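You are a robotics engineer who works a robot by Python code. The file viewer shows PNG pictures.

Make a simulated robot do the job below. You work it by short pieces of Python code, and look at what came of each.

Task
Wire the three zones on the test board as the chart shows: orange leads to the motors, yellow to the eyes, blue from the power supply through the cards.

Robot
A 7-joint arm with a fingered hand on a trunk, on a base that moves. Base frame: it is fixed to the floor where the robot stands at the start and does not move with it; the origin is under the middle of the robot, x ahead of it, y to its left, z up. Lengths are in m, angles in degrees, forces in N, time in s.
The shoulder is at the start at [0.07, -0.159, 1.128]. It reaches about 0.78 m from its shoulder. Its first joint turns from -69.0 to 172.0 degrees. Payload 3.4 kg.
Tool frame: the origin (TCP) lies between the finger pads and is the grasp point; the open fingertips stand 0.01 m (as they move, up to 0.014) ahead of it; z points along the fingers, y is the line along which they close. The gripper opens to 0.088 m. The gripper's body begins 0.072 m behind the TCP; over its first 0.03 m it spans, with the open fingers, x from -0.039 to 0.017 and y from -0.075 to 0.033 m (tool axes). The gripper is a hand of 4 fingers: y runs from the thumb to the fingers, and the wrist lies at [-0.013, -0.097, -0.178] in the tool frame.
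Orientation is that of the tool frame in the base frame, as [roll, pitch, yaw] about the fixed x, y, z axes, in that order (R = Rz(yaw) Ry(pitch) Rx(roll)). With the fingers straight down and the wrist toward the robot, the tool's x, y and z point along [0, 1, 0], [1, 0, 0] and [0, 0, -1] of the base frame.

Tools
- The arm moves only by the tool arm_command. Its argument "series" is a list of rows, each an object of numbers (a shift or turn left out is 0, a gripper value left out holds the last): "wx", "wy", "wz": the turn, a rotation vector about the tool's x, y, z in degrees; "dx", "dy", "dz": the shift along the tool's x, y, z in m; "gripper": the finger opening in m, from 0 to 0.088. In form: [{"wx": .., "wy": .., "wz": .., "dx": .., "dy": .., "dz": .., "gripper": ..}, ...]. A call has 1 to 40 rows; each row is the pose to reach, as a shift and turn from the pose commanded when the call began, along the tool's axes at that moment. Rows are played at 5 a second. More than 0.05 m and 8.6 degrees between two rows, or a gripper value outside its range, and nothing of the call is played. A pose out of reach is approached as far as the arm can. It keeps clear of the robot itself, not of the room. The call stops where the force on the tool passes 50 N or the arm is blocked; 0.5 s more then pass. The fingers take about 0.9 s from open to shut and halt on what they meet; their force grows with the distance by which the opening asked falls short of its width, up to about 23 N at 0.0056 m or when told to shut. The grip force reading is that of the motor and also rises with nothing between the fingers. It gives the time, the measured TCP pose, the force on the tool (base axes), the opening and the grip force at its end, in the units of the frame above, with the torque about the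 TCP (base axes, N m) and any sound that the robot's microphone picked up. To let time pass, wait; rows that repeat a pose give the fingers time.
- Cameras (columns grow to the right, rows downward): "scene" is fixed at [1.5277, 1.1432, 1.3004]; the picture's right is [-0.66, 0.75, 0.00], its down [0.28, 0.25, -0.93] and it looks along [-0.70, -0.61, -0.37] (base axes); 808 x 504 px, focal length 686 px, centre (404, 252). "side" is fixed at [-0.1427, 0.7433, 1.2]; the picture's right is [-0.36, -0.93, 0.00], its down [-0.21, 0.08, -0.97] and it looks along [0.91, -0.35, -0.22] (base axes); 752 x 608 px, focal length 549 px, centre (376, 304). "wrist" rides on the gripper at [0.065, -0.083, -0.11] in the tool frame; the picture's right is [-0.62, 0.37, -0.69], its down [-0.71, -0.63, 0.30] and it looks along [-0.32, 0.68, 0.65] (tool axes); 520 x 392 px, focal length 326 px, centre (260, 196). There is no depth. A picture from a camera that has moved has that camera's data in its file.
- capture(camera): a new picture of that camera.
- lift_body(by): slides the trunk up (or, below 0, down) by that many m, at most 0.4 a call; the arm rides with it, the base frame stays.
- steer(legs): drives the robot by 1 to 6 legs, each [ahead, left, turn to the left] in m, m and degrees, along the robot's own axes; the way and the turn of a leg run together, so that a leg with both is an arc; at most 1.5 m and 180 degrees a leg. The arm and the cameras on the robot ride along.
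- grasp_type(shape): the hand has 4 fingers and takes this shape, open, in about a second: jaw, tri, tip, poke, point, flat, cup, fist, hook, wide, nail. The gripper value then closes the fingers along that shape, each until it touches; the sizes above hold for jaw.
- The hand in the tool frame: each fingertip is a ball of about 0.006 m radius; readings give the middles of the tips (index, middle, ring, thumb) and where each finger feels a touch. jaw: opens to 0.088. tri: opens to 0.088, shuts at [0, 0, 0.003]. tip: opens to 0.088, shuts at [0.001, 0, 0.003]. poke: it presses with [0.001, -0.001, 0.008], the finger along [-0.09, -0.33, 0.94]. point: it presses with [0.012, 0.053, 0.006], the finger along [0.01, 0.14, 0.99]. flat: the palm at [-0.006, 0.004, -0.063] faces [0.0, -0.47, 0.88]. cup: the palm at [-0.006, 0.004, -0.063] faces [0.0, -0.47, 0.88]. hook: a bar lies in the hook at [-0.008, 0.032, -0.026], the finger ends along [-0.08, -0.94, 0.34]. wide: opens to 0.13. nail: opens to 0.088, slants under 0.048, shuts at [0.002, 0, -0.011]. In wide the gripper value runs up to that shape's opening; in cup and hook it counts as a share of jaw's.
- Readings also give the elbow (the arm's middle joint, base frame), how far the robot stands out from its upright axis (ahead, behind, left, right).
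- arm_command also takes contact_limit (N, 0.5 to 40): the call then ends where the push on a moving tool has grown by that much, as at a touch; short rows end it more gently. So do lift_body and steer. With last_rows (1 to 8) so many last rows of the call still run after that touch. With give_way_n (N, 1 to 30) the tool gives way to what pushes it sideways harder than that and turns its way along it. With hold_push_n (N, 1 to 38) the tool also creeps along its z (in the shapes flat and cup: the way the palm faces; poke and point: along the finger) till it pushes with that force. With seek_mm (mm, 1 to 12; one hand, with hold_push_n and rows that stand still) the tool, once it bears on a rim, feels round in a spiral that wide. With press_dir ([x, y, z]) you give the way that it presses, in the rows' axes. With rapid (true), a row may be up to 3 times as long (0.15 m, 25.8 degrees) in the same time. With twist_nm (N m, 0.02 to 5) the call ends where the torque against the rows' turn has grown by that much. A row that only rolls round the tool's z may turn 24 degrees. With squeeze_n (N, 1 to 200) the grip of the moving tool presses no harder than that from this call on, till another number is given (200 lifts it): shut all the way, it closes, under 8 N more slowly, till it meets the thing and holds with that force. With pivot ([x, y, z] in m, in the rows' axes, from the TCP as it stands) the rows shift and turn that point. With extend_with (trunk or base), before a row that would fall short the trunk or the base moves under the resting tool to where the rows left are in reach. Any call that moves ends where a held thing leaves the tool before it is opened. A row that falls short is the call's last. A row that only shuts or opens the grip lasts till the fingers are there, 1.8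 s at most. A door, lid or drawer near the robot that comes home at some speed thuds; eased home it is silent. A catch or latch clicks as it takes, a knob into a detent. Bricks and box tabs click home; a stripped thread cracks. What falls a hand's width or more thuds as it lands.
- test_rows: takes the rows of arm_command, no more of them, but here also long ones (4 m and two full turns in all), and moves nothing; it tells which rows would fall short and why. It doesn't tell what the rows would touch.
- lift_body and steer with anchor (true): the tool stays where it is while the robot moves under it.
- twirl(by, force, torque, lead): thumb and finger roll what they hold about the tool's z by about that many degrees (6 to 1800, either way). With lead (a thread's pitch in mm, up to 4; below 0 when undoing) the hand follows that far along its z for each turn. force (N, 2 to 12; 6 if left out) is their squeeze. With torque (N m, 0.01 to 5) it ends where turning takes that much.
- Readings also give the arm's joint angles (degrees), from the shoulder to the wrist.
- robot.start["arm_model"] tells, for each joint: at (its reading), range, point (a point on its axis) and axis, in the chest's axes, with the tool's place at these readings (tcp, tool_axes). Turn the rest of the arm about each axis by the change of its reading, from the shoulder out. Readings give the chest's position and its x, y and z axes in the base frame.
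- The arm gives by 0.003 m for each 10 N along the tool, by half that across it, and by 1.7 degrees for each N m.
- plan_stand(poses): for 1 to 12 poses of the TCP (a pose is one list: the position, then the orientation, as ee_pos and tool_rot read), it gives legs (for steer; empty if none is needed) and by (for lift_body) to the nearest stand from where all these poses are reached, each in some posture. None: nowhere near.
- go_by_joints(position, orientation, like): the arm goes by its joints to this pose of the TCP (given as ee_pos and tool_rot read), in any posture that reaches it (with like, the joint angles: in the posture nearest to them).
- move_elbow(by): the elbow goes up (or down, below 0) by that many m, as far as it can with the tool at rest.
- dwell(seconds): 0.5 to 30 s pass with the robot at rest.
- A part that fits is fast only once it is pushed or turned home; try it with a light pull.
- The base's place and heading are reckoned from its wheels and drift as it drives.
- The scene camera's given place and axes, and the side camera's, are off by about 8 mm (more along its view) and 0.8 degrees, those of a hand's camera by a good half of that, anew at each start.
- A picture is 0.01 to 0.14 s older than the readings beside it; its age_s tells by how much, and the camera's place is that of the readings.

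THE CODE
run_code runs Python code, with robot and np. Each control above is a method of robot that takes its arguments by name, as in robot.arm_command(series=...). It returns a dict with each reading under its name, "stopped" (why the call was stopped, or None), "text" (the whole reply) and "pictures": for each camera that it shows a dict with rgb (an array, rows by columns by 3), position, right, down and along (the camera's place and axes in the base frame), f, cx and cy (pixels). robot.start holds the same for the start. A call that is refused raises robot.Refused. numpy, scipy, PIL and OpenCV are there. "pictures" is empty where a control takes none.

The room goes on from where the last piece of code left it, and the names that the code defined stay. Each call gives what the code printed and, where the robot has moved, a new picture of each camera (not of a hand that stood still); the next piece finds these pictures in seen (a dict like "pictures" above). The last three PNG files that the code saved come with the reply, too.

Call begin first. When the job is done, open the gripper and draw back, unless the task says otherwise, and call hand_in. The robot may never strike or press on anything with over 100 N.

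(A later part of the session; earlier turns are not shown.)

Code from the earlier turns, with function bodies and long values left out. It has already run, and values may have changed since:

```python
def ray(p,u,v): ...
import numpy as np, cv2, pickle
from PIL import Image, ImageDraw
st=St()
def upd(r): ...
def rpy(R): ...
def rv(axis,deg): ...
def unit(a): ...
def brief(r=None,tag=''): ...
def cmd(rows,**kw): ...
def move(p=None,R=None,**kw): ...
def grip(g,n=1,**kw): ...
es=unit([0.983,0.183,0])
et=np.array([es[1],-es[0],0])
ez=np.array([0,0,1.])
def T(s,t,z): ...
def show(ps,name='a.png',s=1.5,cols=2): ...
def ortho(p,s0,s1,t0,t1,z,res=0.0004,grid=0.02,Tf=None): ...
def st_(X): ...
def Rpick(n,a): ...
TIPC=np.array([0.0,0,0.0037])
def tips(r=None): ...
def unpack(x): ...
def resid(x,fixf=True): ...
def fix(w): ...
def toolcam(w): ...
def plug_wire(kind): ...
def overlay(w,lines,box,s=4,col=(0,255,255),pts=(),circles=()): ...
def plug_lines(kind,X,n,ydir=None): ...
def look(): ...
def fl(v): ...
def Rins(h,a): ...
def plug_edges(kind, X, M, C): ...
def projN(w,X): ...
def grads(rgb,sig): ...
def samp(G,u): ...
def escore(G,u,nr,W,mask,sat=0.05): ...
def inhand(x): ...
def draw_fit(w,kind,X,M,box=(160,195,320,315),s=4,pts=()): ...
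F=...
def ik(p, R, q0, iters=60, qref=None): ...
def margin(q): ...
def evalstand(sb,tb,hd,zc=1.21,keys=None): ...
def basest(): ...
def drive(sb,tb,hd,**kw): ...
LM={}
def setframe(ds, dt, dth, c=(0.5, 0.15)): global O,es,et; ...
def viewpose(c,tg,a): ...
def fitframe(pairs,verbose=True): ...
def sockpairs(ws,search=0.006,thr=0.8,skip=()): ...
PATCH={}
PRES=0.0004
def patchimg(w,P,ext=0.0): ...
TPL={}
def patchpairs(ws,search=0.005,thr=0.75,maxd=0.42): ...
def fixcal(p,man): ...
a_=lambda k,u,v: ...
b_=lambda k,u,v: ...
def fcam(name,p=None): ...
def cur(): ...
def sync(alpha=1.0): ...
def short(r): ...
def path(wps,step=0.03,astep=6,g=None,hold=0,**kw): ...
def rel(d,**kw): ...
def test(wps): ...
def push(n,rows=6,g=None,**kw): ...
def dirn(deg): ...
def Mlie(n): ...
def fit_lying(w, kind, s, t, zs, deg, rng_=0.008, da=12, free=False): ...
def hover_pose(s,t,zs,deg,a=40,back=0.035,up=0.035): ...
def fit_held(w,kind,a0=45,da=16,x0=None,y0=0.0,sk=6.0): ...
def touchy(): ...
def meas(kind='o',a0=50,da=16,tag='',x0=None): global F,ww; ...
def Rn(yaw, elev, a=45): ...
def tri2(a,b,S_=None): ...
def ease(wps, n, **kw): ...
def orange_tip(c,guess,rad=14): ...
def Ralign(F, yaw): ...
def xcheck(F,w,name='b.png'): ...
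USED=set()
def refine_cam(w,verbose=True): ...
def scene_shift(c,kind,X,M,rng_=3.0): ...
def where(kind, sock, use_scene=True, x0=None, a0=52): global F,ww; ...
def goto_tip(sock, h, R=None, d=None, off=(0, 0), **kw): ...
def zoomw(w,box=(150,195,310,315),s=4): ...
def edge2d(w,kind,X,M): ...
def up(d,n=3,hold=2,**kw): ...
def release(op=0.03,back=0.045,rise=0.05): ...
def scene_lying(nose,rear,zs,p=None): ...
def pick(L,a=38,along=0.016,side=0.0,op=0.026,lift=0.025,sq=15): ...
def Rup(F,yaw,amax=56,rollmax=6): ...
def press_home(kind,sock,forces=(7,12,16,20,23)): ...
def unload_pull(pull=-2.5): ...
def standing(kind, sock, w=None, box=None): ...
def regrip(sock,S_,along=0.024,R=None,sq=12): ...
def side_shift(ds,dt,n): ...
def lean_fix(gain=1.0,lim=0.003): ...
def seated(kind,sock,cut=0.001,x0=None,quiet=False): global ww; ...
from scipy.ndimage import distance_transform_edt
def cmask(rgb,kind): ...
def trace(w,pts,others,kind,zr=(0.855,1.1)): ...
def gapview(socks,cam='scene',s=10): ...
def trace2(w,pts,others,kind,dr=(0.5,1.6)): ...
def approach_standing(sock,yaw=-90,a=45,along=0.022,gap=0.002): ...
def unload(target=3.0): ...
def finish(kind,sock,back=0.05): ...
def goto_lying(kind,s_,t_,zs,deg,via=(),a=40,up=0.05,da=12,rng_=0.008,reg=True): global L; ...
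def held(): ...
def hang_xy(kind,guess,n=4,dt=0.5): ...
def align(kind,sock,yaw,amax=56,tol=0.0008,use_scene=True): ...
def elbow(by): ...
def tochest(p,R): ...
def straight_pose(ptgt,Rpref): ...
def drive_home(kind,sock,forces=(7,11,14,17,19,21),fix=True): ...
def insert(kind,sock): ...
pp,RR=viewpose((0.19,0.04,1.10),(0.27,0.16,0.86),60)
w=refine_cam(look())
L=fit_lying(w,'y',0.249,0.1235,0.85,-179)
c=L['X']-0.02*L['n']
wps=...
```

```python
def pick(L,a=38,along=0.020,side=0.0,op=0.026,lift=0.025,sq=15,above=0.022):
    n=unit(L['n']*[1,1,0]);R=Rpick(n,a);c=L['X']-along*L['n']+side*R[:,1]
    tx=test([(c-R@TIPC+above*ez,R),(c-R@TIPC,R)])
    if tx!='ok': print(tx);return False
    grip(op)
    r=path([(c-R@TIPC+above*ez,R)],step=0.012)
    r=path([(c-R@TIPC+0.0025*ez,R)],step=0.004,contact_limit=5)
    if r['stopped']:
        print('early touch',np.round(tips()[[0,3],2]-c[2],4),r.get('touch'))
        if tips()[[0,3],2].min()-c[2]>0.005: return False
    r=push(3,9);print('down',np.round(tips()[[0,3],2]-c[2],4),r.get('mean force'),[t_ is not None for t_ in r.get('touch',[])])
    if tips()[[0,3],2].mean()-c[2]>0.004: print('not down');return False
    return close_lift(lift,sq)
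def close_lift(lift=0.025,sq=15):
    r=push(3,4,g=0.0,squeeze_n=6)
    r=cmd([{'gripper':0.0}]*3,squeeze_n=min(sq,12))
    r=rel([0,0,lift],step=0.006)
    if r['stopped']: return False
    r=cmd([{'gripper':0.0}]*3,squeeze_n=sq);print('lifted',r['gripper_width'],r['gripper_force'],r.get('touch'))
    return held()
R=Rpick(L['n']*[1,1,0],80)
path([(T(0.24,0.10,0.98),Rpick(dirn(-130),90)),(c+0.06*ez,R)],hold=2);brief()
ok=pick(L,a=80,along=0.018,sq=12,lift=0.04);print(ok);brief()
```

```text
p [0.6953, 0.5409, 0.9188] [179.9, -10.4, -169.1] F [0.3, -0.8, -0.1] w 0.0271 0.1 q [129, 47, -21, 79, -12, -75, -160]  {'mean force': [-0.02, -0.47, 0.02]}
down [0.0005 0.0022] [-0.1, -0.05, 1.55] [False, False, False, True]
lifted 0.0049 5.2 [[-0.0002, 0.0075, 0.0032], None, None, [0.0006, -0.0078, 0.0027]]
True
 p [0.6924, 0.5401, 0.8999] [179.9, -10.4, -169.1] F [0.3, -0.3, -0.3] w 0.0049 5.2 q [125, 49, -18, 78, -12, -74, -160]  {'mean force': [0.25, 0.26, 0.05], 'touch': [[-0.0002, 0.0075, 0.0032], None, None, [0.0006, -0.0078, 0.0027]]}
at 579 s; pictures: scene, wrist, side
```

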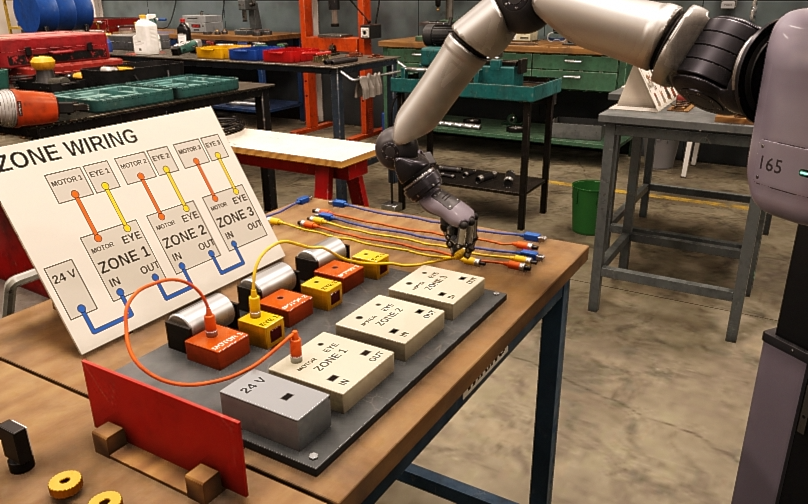

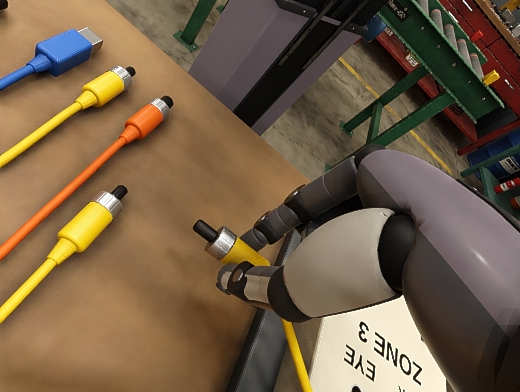

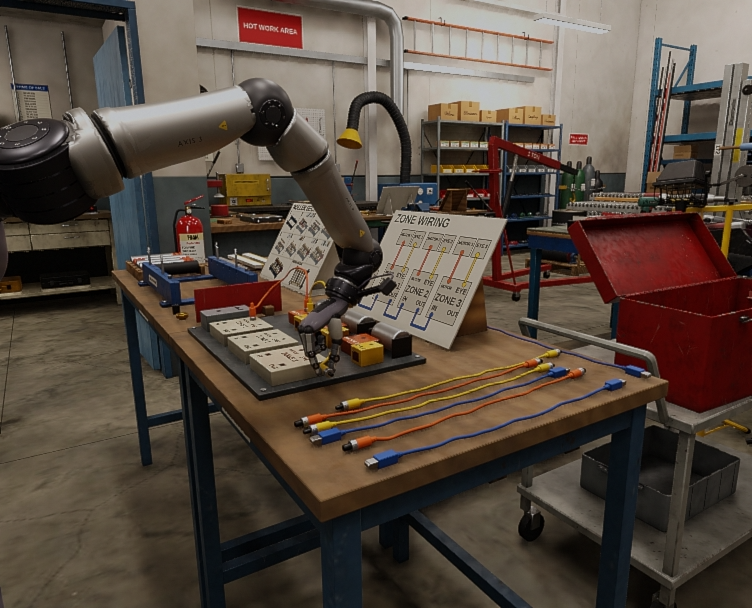

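```python
def retilt(c,deg,a_from,a_to,kind,along=0.021):
    # lay the held plug on a flat top at c (pinch centre), cage it and tilt the hand
    n=dirn(deg);R=Rpick(n,a_from)
    r=path([(c-R@TIPC+0.004*ez,R)],step=0.01)
    r=push(2,9);print('laid',np.round(tips()[[0,3],2]-c[2],4),r['mean force'])
    r=cmd([{'gripper':0.019}]*3);sync()
    R2=Rpick(n,a_to);r=path([(c-R@TIPC+0.0035*ez,R),(c-R2@TIPC+0.0035*ez,R2)],astep=5,hold=2,contact_limit=6)
    if r['stopped']: brief()
    w=refine_cam(look());b=st_(c)
    return fit_lying(w,kind,b[0],b[1],b[2]-0.0071,deg,da=12,rng_=0.008)
im=meas('y',80);a_now=F['x'][0]
cc=T(0.37,0.127,0.8971);R=Rpick(dirn(-115),a_now)
wps=[(T(0.27,0.12,0.93),cur()[1]),(cc-R@TIPC+0.03*ez,R)];print(test(wps+[(cc,R),(cc,Rpick(dirn(-115),38))]))
ease(wps,20)
L=retilt(cc,-115,a_now,38,'y');brief();show([L['im']],s=1)
```

```text
[83.8  4.2  0.3 17.8 -0.8 -0.5] 93 tip [0.2216 0.1238 0.8981] n s,t,z [-0.997  0.024  0.071]
would fall short: row 4 (row 4: the arm is stretched; short by 0.001 m and 5.0 degrees; the last pose is in reach with the trunk moved by -0.05 m; with extend_with the robot looks for a place from which the rows are in reach)

laid [-0.0012 -0.    ] [-0.32, -0.3, 0.94]
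!! p [0.8103, 0.5635, 0.9031] [-179.7, -47.3, 128.5] F [0.4, -0.4, 0.6] w 0.0192 0.1 q [73, 40, -3, 14, 42, -114, -91]  {'out of reach, approached as far as the arm can': 'row 11 (row 11: joint 6 at its end (1 is at the shoulder); short by 0.003 m and 5.0 degrees)'}
 reg ['tI3', 'tO3', 'tI2', 'tO2', 'IN3', 'OUT3', 'IN2', 'OUT2'] shift [-0.4  0.1  0.8] rms 0.18
lying [ 368.3  124.7 -117.8    1.3   -0.1   -0.1] score 90
 p [0.8103, 0.5635, 0.9031] [-179.7, -47.3, 128.5] F [0.4, -0.4, 0.6] w 0.0192 0.1 q [73, 40, -3, 14, 42, -114, -91]  {'out of reach, approached as far as the arm can': 'row 11 (row 11: joint 6 at its end (1 is at the shoulder); short by 0.003 m and 5.0 degrees)'}
at 592 s; pictures: scene, wrist, side, a.png
```

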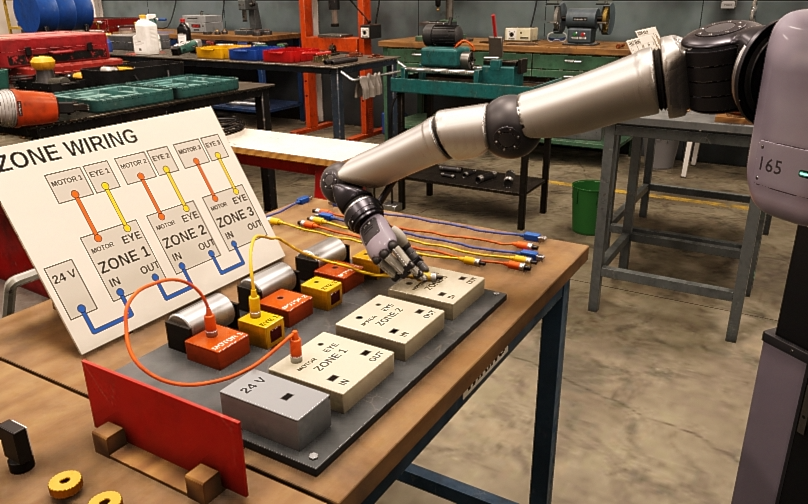

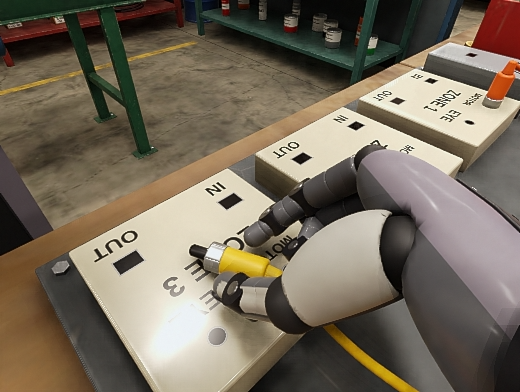

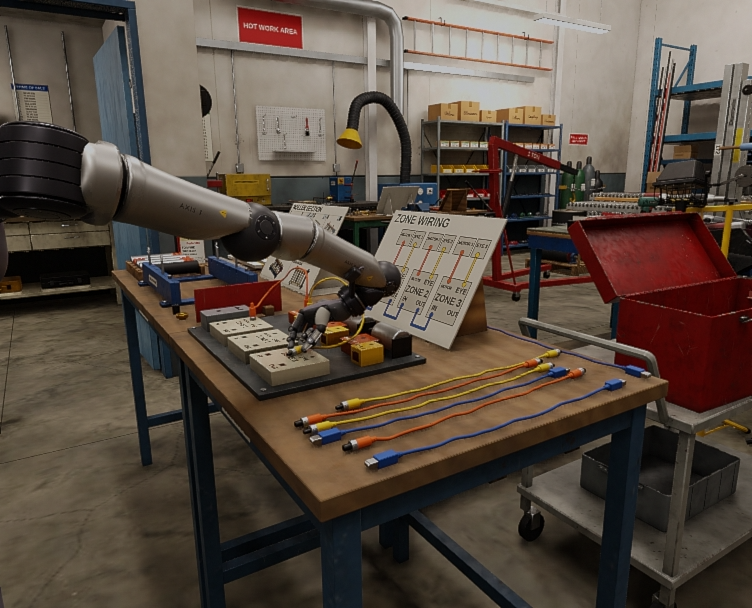

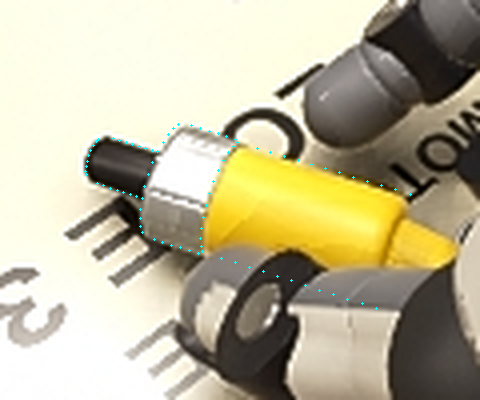

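```python
n=unit(L['n']*[1,1,0]);R=Rpick(dirn(-115),45);c=L['X']-0.021*L['n']
print(test([(c-R@TIPC+0.003*ez,R),(c-R@TIPC-0.003*ez,R),(c+0.03*ez,R)]))
r=move(c-R@TIPC+0.003*ez,R,step=0.003,hold=1)
r=push(3,9);print('down',np.round(tips()[[0,3],2]-c[2],4),r.get('mean force'),[t_ is not None for t_ in r.get('touch',[])])
ok=close_lift(0.025,15);print(ok);brief()
if ok: show([meas('y',45)],s=1)
```

```text
ok
down [0.0001 0.0004] [0.05, -0.39, 1.07] [True, False, False, True]
lifted 0.0064 6.7 [[0.0006, 0.0068, 0.0037], None, None, [0.0006, -0.0073, 0.0036]]
True
 p [0.8137, 0.5614, 0.9231] [179.7, -44.9, 128.9] F [-0.3, -0.5, 0.3] w 0.0064 6.7 q [88, 42, -5, 32, 33, -106, -95]  {'mean force': [-0.01, -0.37, -0.15], 'touch': [[0.0006, 0.0068, 0.0037], None, None, [0.0006, -0.0073, 0.0036]]}
 [48.1  5.  -0.4 20.8 -1.7 -0.2] 112 tip [0.3565 0.1023 0.9215] n s,t,z [-0.5   -0.864  0.051]
at 601 s; pictures: scene, wrist, side, a.png
```

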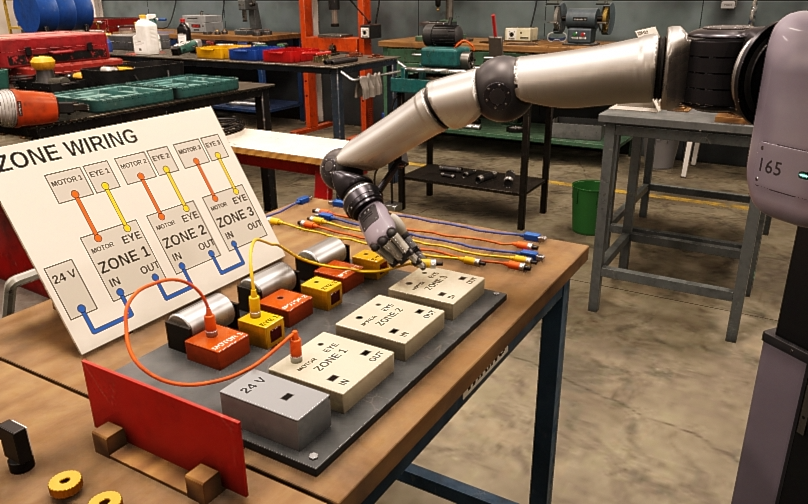

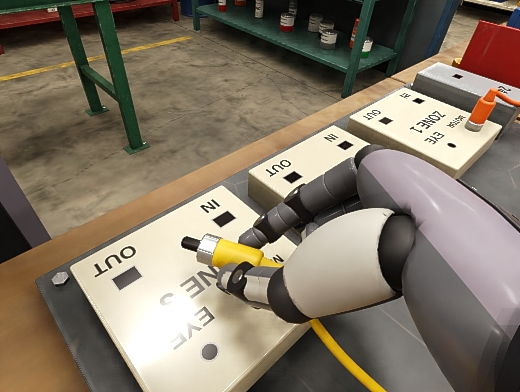

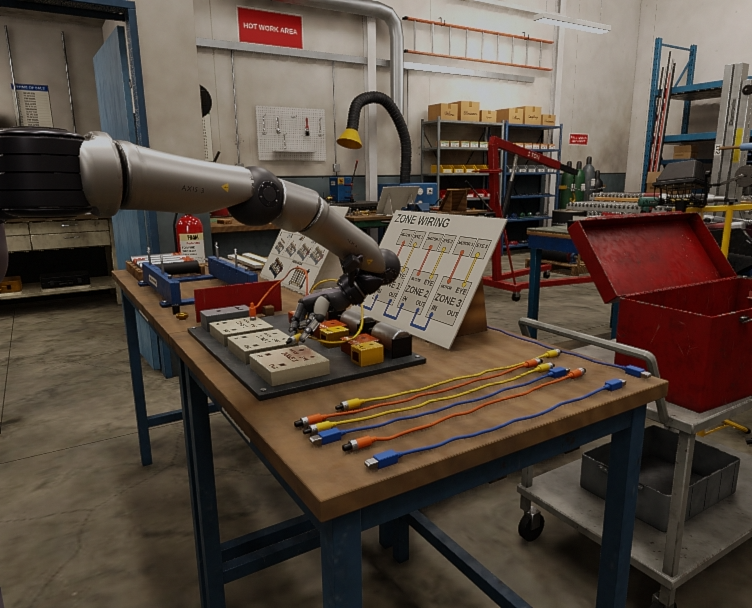

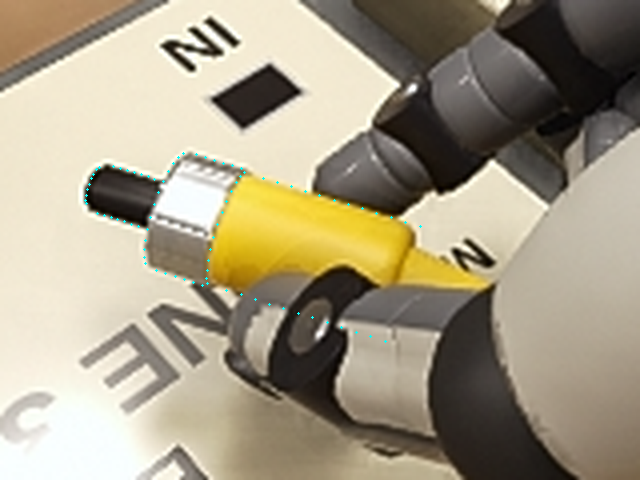

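```python
def carry_second(kind,sock,yaw=-95,swing=(0.17,0.06),zs=1.10):
    a=F['x'][0];Ri=Rup(F,yaw);S_=np.array(LM[sock]);p=st_(cur()[0])
    wps=[(T(p[0]+0.04,p[1],1.0),Rn(-100,-15,a)),(T(S_[0]-0.06,S_[1]-0.01,zs+0.02),Rn(-90,-40,a)),(T(S_[0]+swing[0],S_[1]+swing[1],zs),Rn(-80,-55,a)),(T(S_[0]+swing[0]*0.6,S_[1]-0.03,1.03),Rn(yaw,-70,a)),(T(S_[0]+0.01,S_[1]-0.015,0.99),Ri),(T(*S_)+0.03*ez-Ri@F['tip'],Ri)]
    return wps
wps=carry_second('y','cE1');tx=test(wps+[(wps[-1][0]-0.045*ez,wps[-1][1])]);print(tx)
if tx=='ok':
    r=ease(wps[:3],35,hold=4);brief();ims=[fcam('scene')['rgb'][100:420,60:460]]
    r=ease(wps[3:],28,hold=4);brief();ims.append(fcam('scene')['rgb'][100:420,60:460]);show(ims,'b.png',s=1.5)
    d=where('y','cE1',x0=F['x'],a0=F['x'][0])
```

```text
would fall short: row 3 (row 3: the arm is stretched; short by 0.029 m and 2.0 degrees; another posture of the arm reaches the last pose; with extend_with the robot looks for a place from which the rows are in reach)
at 601 s; pictures: scene, wrist, side
```

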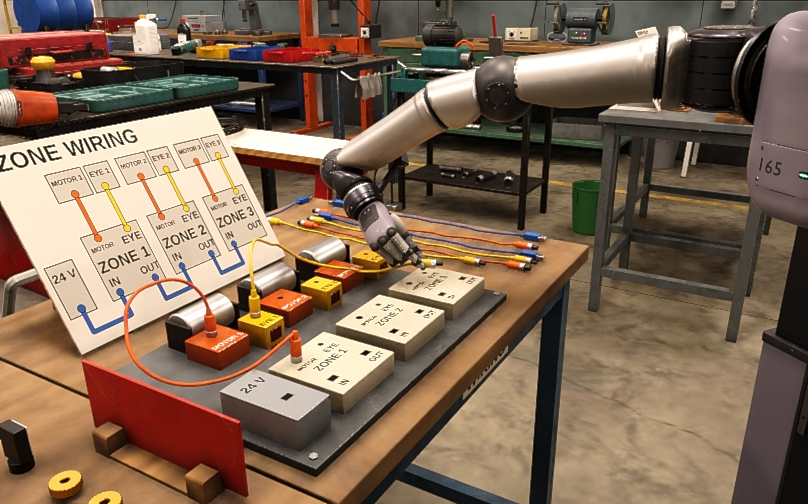

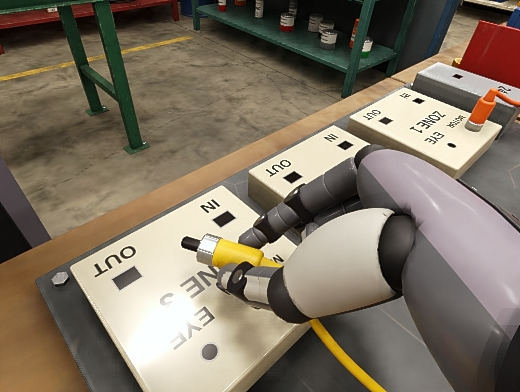

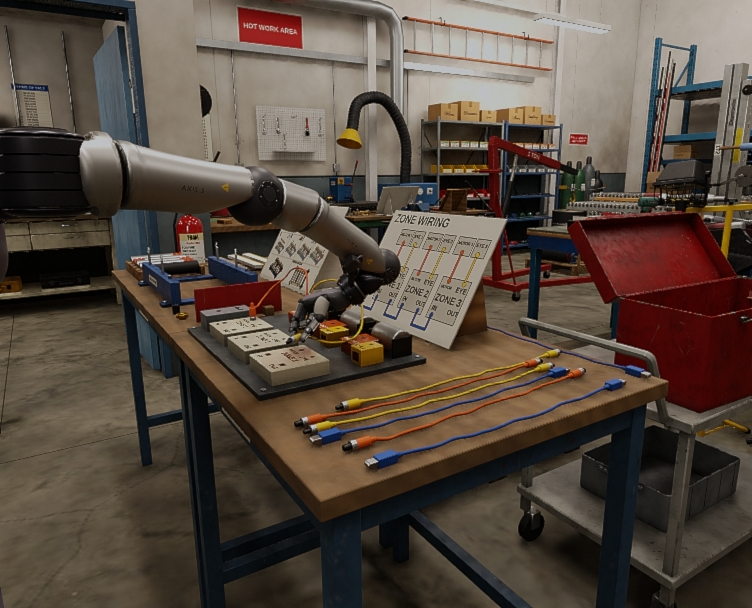

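```python
wps=carry_second('y','cE1',swing=(0.17,0.0),zs=1.15);tx=test(wps+[(wps[-1][0]-0.045*ez,wps[-1][1])]);print(tx)
if tx=='ok':
    r=ease(wps[:3],35,hold=4);brief();ims=[fcam('scene')['rgb'][100:420,60:460]]
    r=ease(wps[3:],28,hold=4);brief();ims.append(fcam('scene')['rgb'][100:420,60:460]);show(ims,'b.png',s=1.5)
    d=where('y','cE1',x0=F['x'],a0=F['x'][0])
```

```text
ok
 p [1.2135, 0.648, 1.149] [180.0, 13.1, 93.5] F [0.0, 0.2, -0.4] w 0.0067 7.5 q [116, -6, -23, 31, 36, -50, -42]  {'mean force': [-0.16, -0.15, -0.24], 'touch': [[0.0, 0.0072, 0.0035], None, None, [-0.0011, -0.0072, 0.0029]]}
 p [1.0453, 0.61, 0.9539] [172.7, 47.6, 103.4] F [-0.5, -0.3, -0.3] w 0.007 7.2 q [120, 40, 18, 107, -3, 41, -98]  {'mean force': [0.19, 0.1, -0.27], 'touch': [[-0.0005, 0.0069, 0.0043], None, None, [-0.0005, -0.0069, 0.003]]}
 reg ['tM1', 'tE1', 'tZ1', 'tI1', 'tO1', 'bM1', 'cE1', 'IN1', 'OUT1', '24V'] shift [-1.3  0.2 -0.1] rms 0.25
 scene shift [-1.7  0.5] q 1.12
 fit [48.5  6.1  0.6 19.9 -1.9 -0.3] 97 | tip-socket mm [-1.7 -0.6 30.9] -> [-0.7  0.6 30.4] | lean s,t [-1.2 -0.6] | cam z 0.973
at 615 s; pictures: scene, wrist, side, b.png
```

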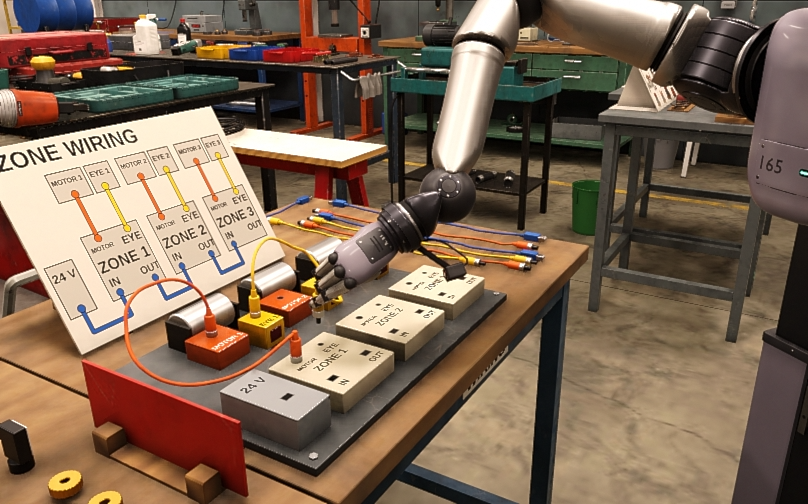

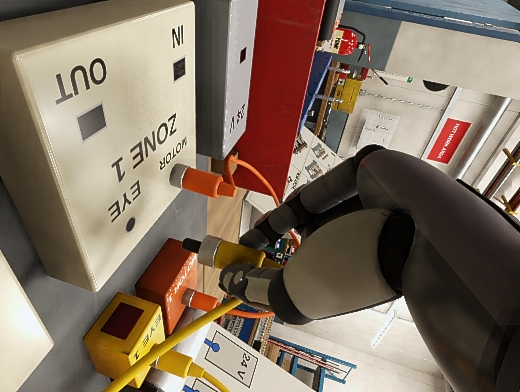

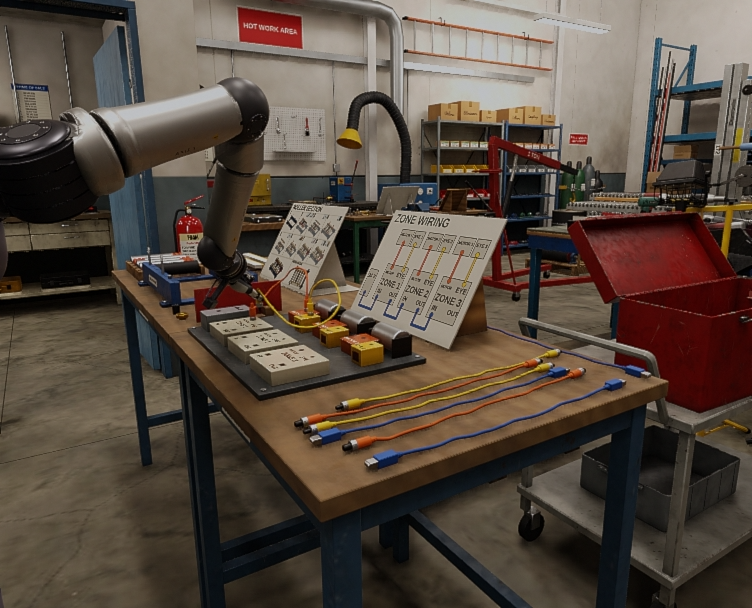

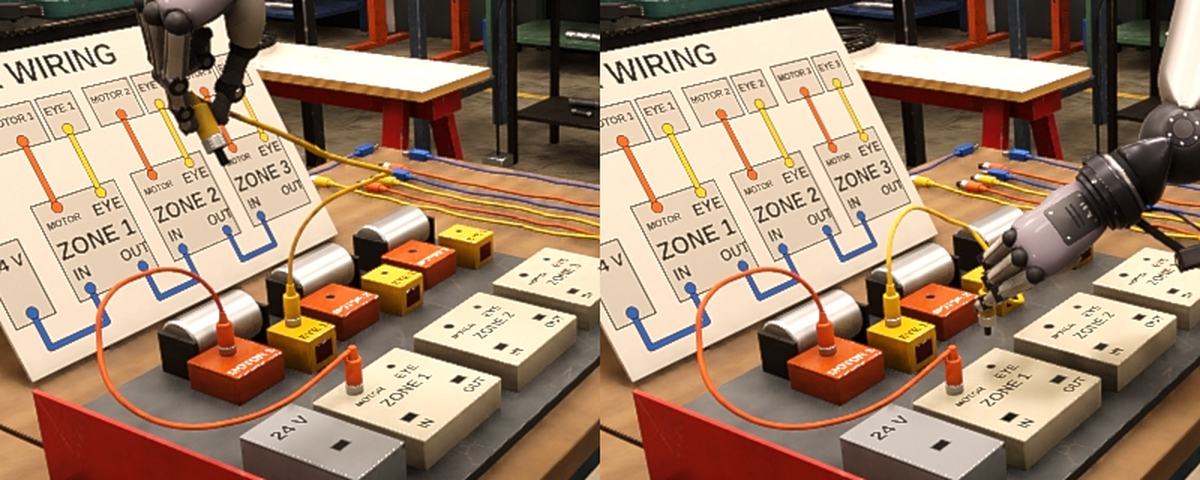

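```python
ok=align('y','cE1',-95);print(ok)
if ok:
    import shutil;shutil.copy('a.png','b.png');print(insert('y','cE1'))
brief()
```

```text
reg ['tM1', 'tE1', 'tZ1', 'tI1', 'tO1', 'cE1', 'IN1', 'OUT1', '24V'] shift [-0.6 -0.9  0.6] rms 0.2
 scene shift [-2.2  0.3] q 1.12
 fit [48.8  6.3  0.4 19.9 -1.9 -0.3] 93 | tip-socket mm [-2.4 -1.  10.3] -> [-1.2  0.6  9.8] | lean s,t [-0.5 -0.5] | cam z 0.95
 reg ['tM1', 'tE1', 'tZ1', 'tI1', 'tO1', 'cE1', 'IN1', 'OUT1', '24V'] shift [ 0.1 -0.6  0.9] rms 0.18
 scene shift [-2.2  0.2] q 1.1
 fit [48.5  6.   0.5 19.8 -1.7 -0.7] 105 | tip-socket mm [-0.6 -2.1  4.9] -> [ 0.6 -0.5  4.3] | lean s,t [-0.1 -0.1] | cam z 0.945
True
3.5 N [0.45, 0.41, 2.01] 
   fit [47.5  6.6  0.  19.2 -3.4  0.7] 79 | gap 7.6 off [-0.  -0.2] | lean [-0.6  1. ]
7 N shift [-0.3  0.4] F [ 1.2 -0.7  5.1]  
   fit [47.8  8.6 -1.2 18.6 -3.6  0.8] 69 | gap 5.5 off [-0.3  0.1] | lean [-2.5  1. ]
11 N shift [-0.9  0.4] F [ 2.2 -1.1  9.4]  
   fit [44.9  7.9  1.7 17.1 -2.4  0.3] 59 | gap 4.8 off [-0.2  0.1] | lean [-1.3  4. ]
14 N shift [-0.4  1.3] F [ 2.7 -1.2 10.9] snap 
   fit [47.4  6.2  1.  17.  -2.8  0.5] 55 | gap 0.3 off [ 0. -0.] | lean [0.3 1.4]
 standing cE1 lean [ 3.9 -0. ] gap mm 1.0 [-0.3  0. ] 57
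True
 p [1.0192, 0.6624, 0.9702] [170.7, 48.1, 101.6] F [0.0, -0.7, -0.7] w 0.0262 0.1 q [124, 40, 19, 120, 1, 53, -101]
at 637 s; pictures: scene, wrist, side, b.png, a.png
```

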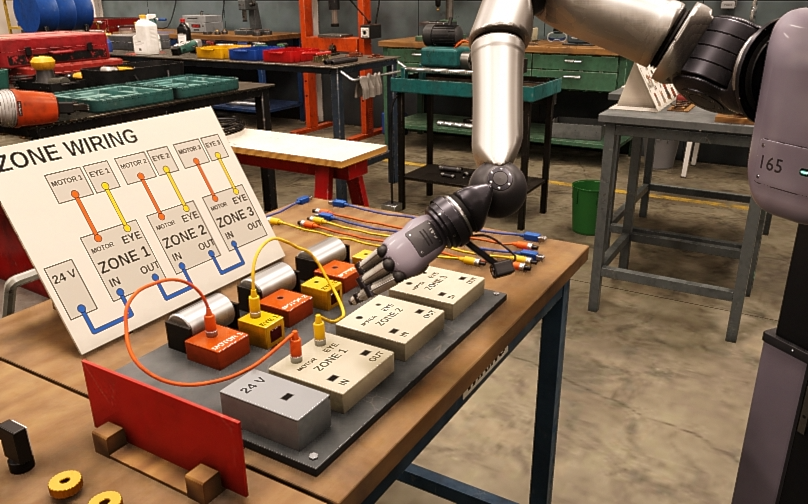

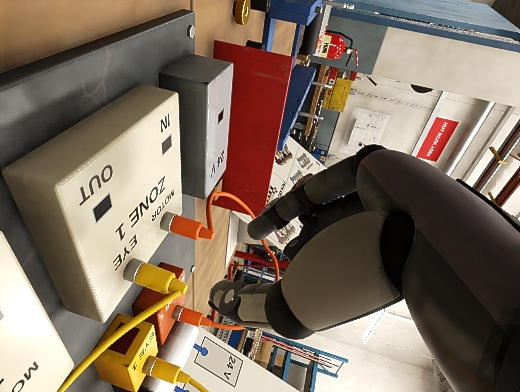

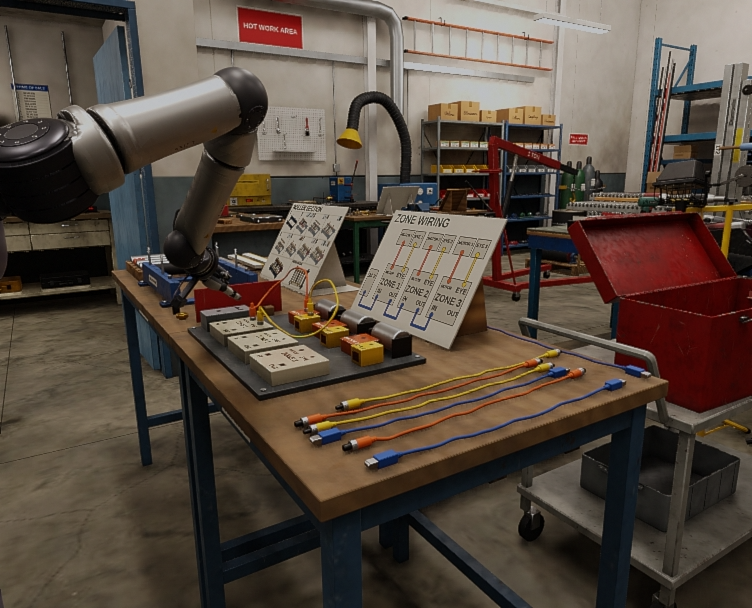

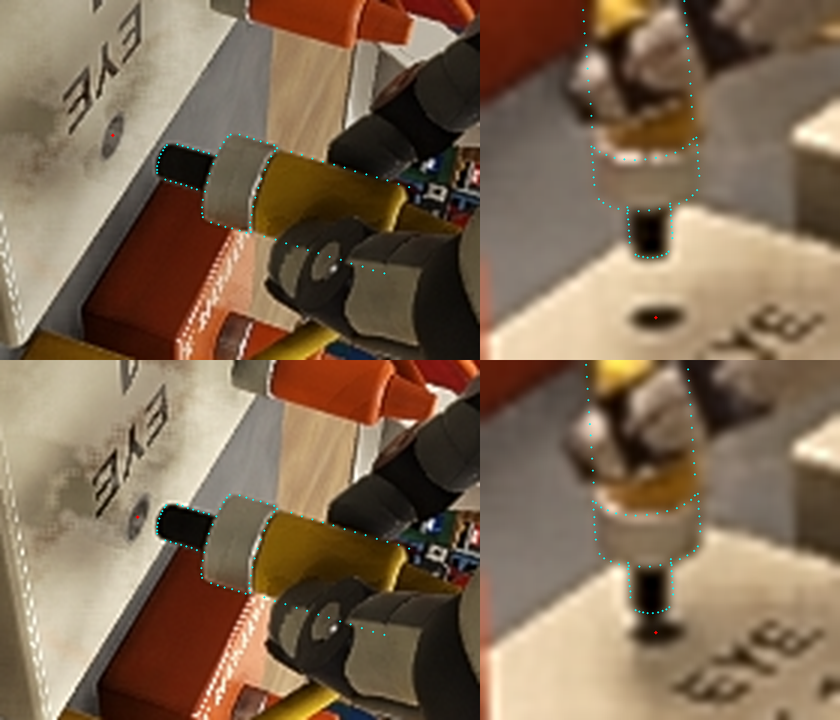

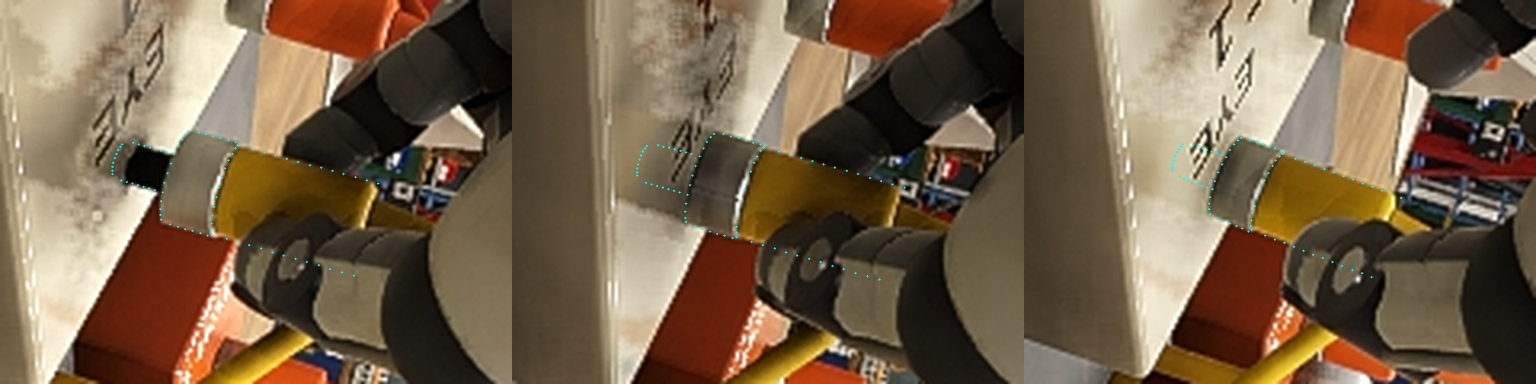

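```python
Rg=Rins(dirn(-90),35)
wps=[(T(0.56,0.08,1.04),Rg),(T(0.52,0.185,1.04),Rg)];print(test(wps))
path(wps,hold=2);w=refine_cam(look(),False);c=fcam('scene')
def trace3(w,pts,others,kind,box=((0.25,0.8),(0.12,0.4),(0.86,1.03))):
    D=[distance_transform_edt(~cmask(c['rgb'],kind)) for c in others]
    for u,v in pts:
        o,d=ray(w,u,v);X=o+np.arange(0.03,1.6,0.001)[:,None]*d;B=np.array([st_(x) for x in X]);m=np.all([(B[:,i]>box[i][0])&(B[:,i]<box[i][1]) for i in range(3)],0);X=X[m];B=B[m]
        if not len(X): continue
        e=sum(np.minimum(samp(d_[...,None],projN(c,X))[:,0],6) for c,d_ in zip(others,D))
        idx=np.nonzero(e<=e.min()+0.7)[0];groups=np.split(idx,np.nonzero(np.diff(idx)>1)[0]+1)
        print((u,v),[(np.round(B[g[len(g)//2]],3).tolist(),len(g)) for g in groups],round(e.min(),1))
trace3(c,[(258,250),(274,238),(295,248),(315,260),(328,277),(338,297)],[w],'y')
```

```text
ok
(258, 250) [([0.567, 0.277, 0.979], 7), ([0.532, 0.311, 0.961], 9)] 0.0
(274, 238) [([0.532, 0.278, 0.985], 10)] 0.0
(295, 248) [([0.557, 0.22, 0.989], 3), ([0.491, 0.276, 0.957], 8)] 0.0
(315, 260) [([0.545, 0.197, 0.972], 10), ([0.467, 0.259, 0.933], 6)] 0.0
(328, 277) [([0.463, 0.24, 0.908], 45)] 0.0
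(338, 297) [([0.579, 0.135, 0.945], 16), ([0.475, 0.214, 0.886], 20), ([0.459, 0.226, 0.877], 2), ([0.455, 0.229, 0.874], 7), ([0.44, 0.24, 0.866], 30)] 0.0
at 639 s; pictures: scene, wrist, side
```

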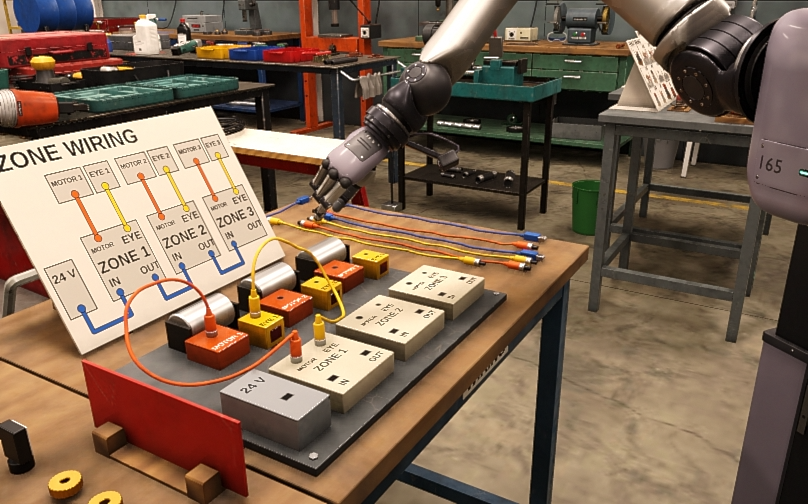

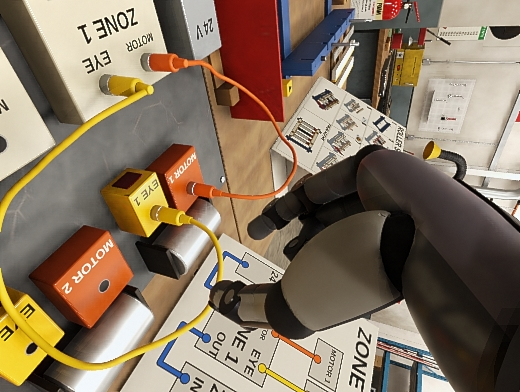

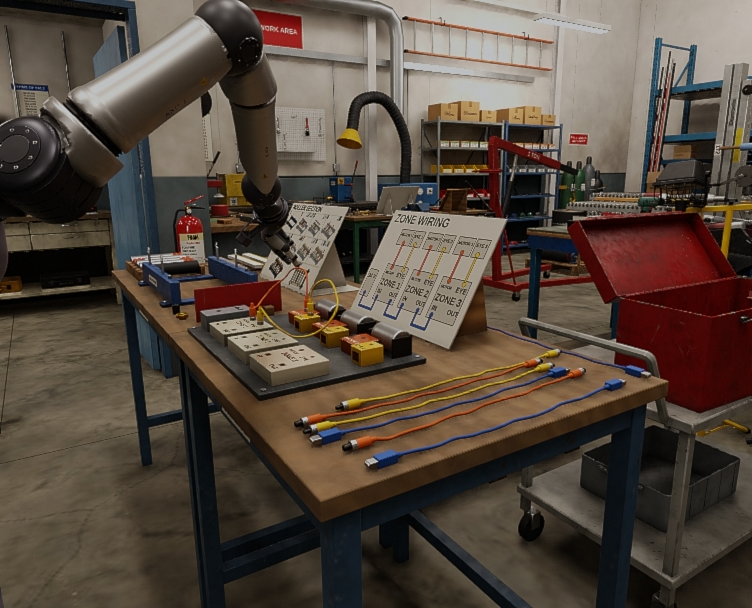

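```python
def flip(Pc,root,yaw=-118,a=42,end=(0.105,-0.035,1.0)):
    Rg=Rins(dirn(yaw),a);Pc=T(*Pc);z=Rg[:,2];R2=Rins(dirn(-90),35);S_=LM[root];b=st_(Pc)
    wps=[(Pc-0.07*z+0.02*ez,Rg),(Pc-0.035*z,Rg),(Pc+0.012*z,Rg)]
    wps2=[(T(b[0]+0.025,b[1]-0.02,1.005),Rg),(T(S_[0]-0.03,S_[1]-0.04,1.068),Rins(dirn(-105),38)),(T(S_[0]+0.045,S_[1]-0.04,1.065),R2),(T(S_[0]+end[0],S_[1]+end[1],end[2]),R2)]
    e=wps2[-1][0];wps3=[(e-0.03*R2[:,2]+0.02*ez,R2),(e-0.03*es-0.11*et+0.09*ez,R2)]
    tx=test(wps+wps2+wps3)
    if tx!='ok': print(tx);return False
    grip(0.04);path(wps[:2]);r=path(wps[2:],step=0.006,hold=1,contact_limit=4)
    if r['stopped']: brief();return False
    cmd([{'gripper':0.0}]*3,squeeze_n=6);ims=[]
    for wp in wps2:
        r=path([wp],step=0.005,contact_limit=3.5);ims.append(fcam('scene')['rgb'][150:420,110:460])
        if r['stopped']: brief();show(ims,s=1.1,cols=4);return False
    grip(0.04,3);path(wps3,step=0.012,hold=5);show(ims,s=1.1,cols=4);return True
print(flip((0.478,0.268,0.945),'E1'))
```

```text
True
at 668 s; pictures: scene, wrist, side, a.png
```

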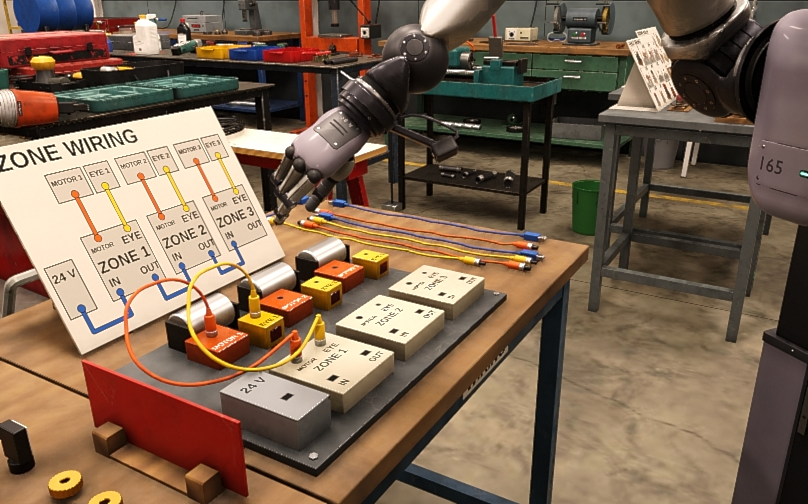

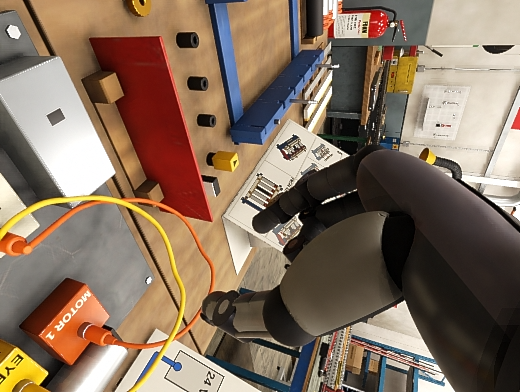

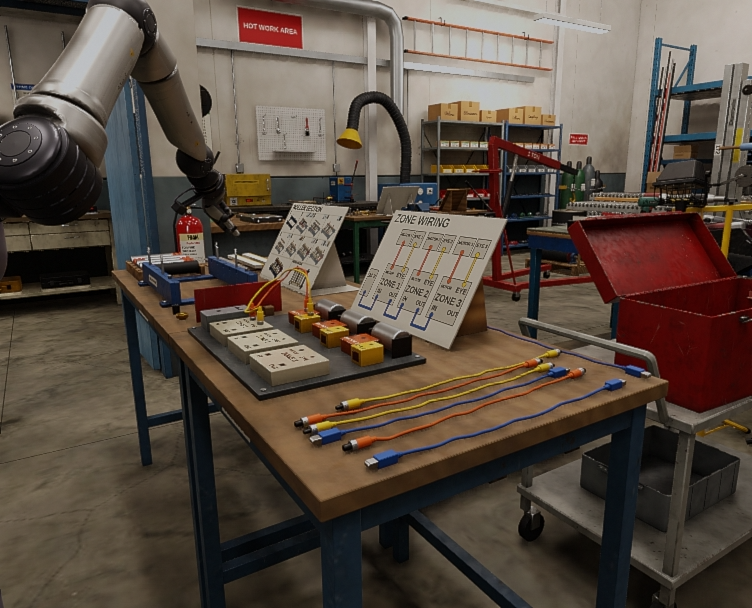

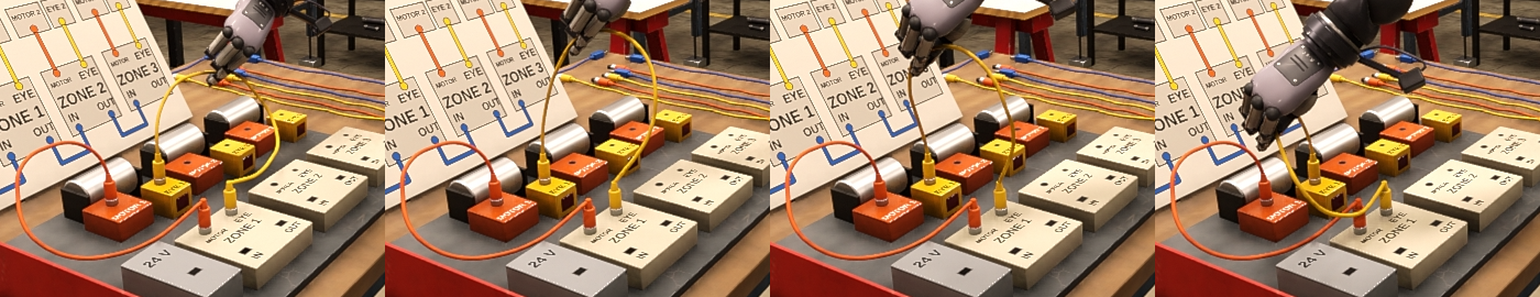

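```python
s_,t_,deg=scene_lying((541,248),(517,243),0.85);print(s_,t_,deg)
hp=hover_pose(s_,t_,0.85,-90,a=40,up=0.05,back=0.04);pk=(T(s_,t_,0.858),Rpick(-et,38))
print(test([(T(0.45,0.06,1.08),Rins(dirn(-90),10)),(T(0.2,0.10,1.03),Rn(-90,-25)),hp,pk]))
print(robot.plan_stand(poses=[fl(p)+rpy(R) for p,R in [hp,pk,(T(0.527,0.28,0.91),Rins(dirn(-85),48)),(T(0.523,0.143,0.91),Rins(dirn(-90),48))]])['text'])
```

```text
0.057717951505021826 0.08037352913242701 -86.1287123463868
would fall short: row 3, 4 (row 3: joint 1, 6 at its end (1 is at the shoulder); short by 0.038 m and 6.0 degrees; no clear posture reaches the last pose from here; it does with the base 0.0 m ahead and -0.1 to the left; it does with the tool turned by [-29.0, -7.0, 0.0] degrees about the base axes; with extend_with the robot looks for a place from which the rows are in reach)

legs: [[0.0, -0.15, 0.0]]
by: -0.1
at 668 s; pictures: scene, wrist, side
```

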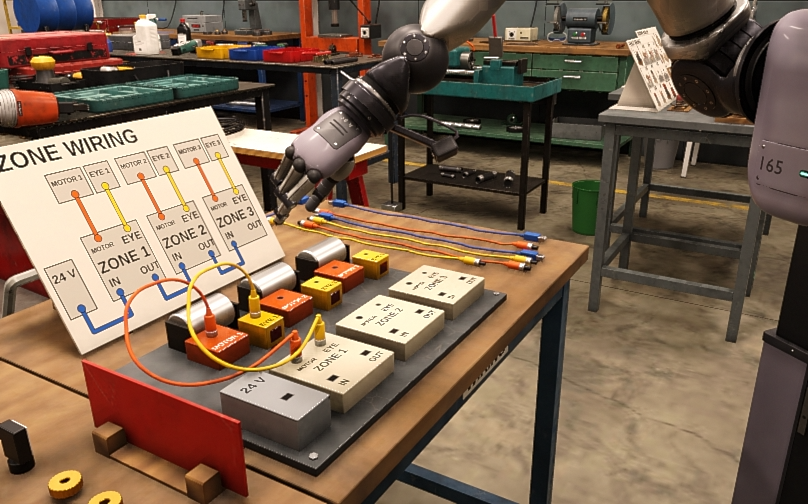

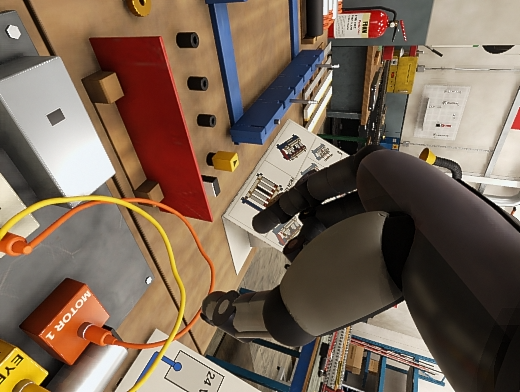

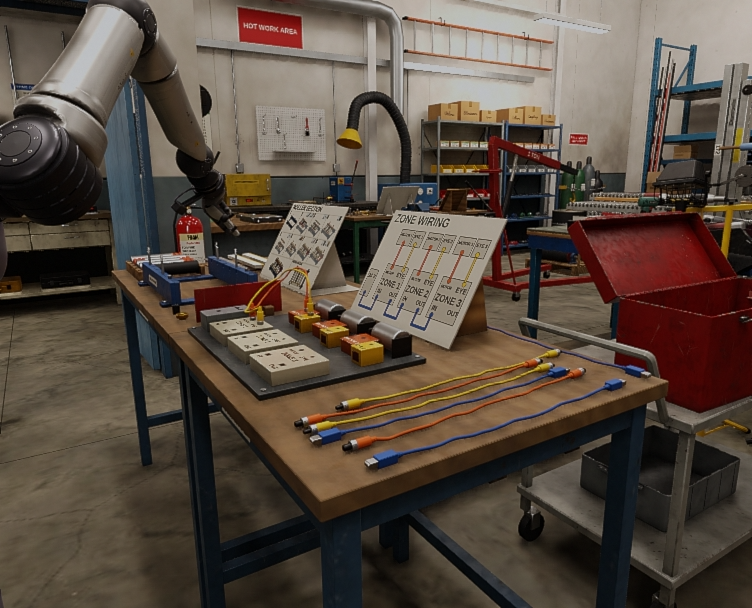

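```python
def coarse(w,rng_=0.035):
    best=[]
    for k,tm in TPL.items():
        if k[:2] not in('tZ','bM','bE','t2'): continue
        P=PATCH[k]
        if np.linalg.norm(T(*P[:3])-w['position'])>0.42: continue
        im,ok=patchimg(w,P,rng_)
        if im is None: continue
        sc_=cv2.matchTemplate(cv2.GaussianBlur(im,(0,0),1.5),cv2.GaussianBlur(tm,(0,0),1.8),cv2.TM_CCOEFF_NORMED);j,i=np.unravel_index(np.argmax(sc_),sc_.shape)
        if sc_[j,i]>0.7 and ok[j:j+tm.shape[0],i:i+tm.shape[1]].mean()>0.9:
            a=np.array(P[:3]);best.append((a,a+np.array([(i-(sc_.shape[1]-1)/2)*PRES,(j-(sc_.shape[0]-1)/2)*PRES,0])))
    return best
def register(views):
    ws=[]
    for i,(c,tg) in enumerate(views):
        pp,RR=viewpose(c,tg,55);tx=test([(pp,RR)])
        if tx!='ok': print(tx);continue
        move(pp,RR,hold=2);w=look();ws.append(w)
        if len(ws)==1:
            b=coarse(w);print('coarse',len(b));fitframe(b)
    for k in range(2):
        pr=patchpairs(ws,search=0.006)+sockpairs(ws,skip=USED);fitframe([p[:2] for p in pr])
    print('base',np.round(basest(),3))
def drive(sb,tb,hd,**kw):
    x,y,h=st.r['robot x, y, heading'];d=T(sb,tb,0)-np.array([x,y,0]);d=rv(ez,-h)@d
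    dh=hd-basest()[2];legs=[]
    if np.hypot(d[0],d[1])>0.004: legs.append([float(d[0]),float(d[1]),0.])
    if abs(dh)>1.5: legs.append([0.,0.,float(dh)])
    r=upd(robot.steer(legs=legs,**kw));sync();print('base',np.round(basest(),3),r['stopped']);return r
path([(T(0.55,0.04,1.10),Rins(dirn(-90),10))])
drive(0.15,-0.375,-36)
register([((0.33,0.02,1.17),(0.46,0.17,0.89)),((0.42,0.02,1.17),(0.55,0.17,0.89))]);brief()
```

```text
base [  0.152  -0.375 -36.217] None
coarse 2
frame shift mm [ 3.2 -1.2] deg 0.0 n 2 rms mm 0.0
frame shift mm [-0.7 -0.1] deg 0.03 n 47 rms mm 0.44
frame shift mm [ 0. -0.] deg 0.0 n 47 rms mm 0.44
base [  0.149  -0.374 -36.251]
 p [0.8942, 0.6081, 1.0499] [-150.5, 12.1, 116.1] F [0.9, 0.1, 0.0] w 0.0382 0.2 q [138, -13, -17, 89, 30, -41, -73]  {'mean force': [0.68, 0.35, 0.24]}
at 675 s; pictures: scene, wrist, side
```

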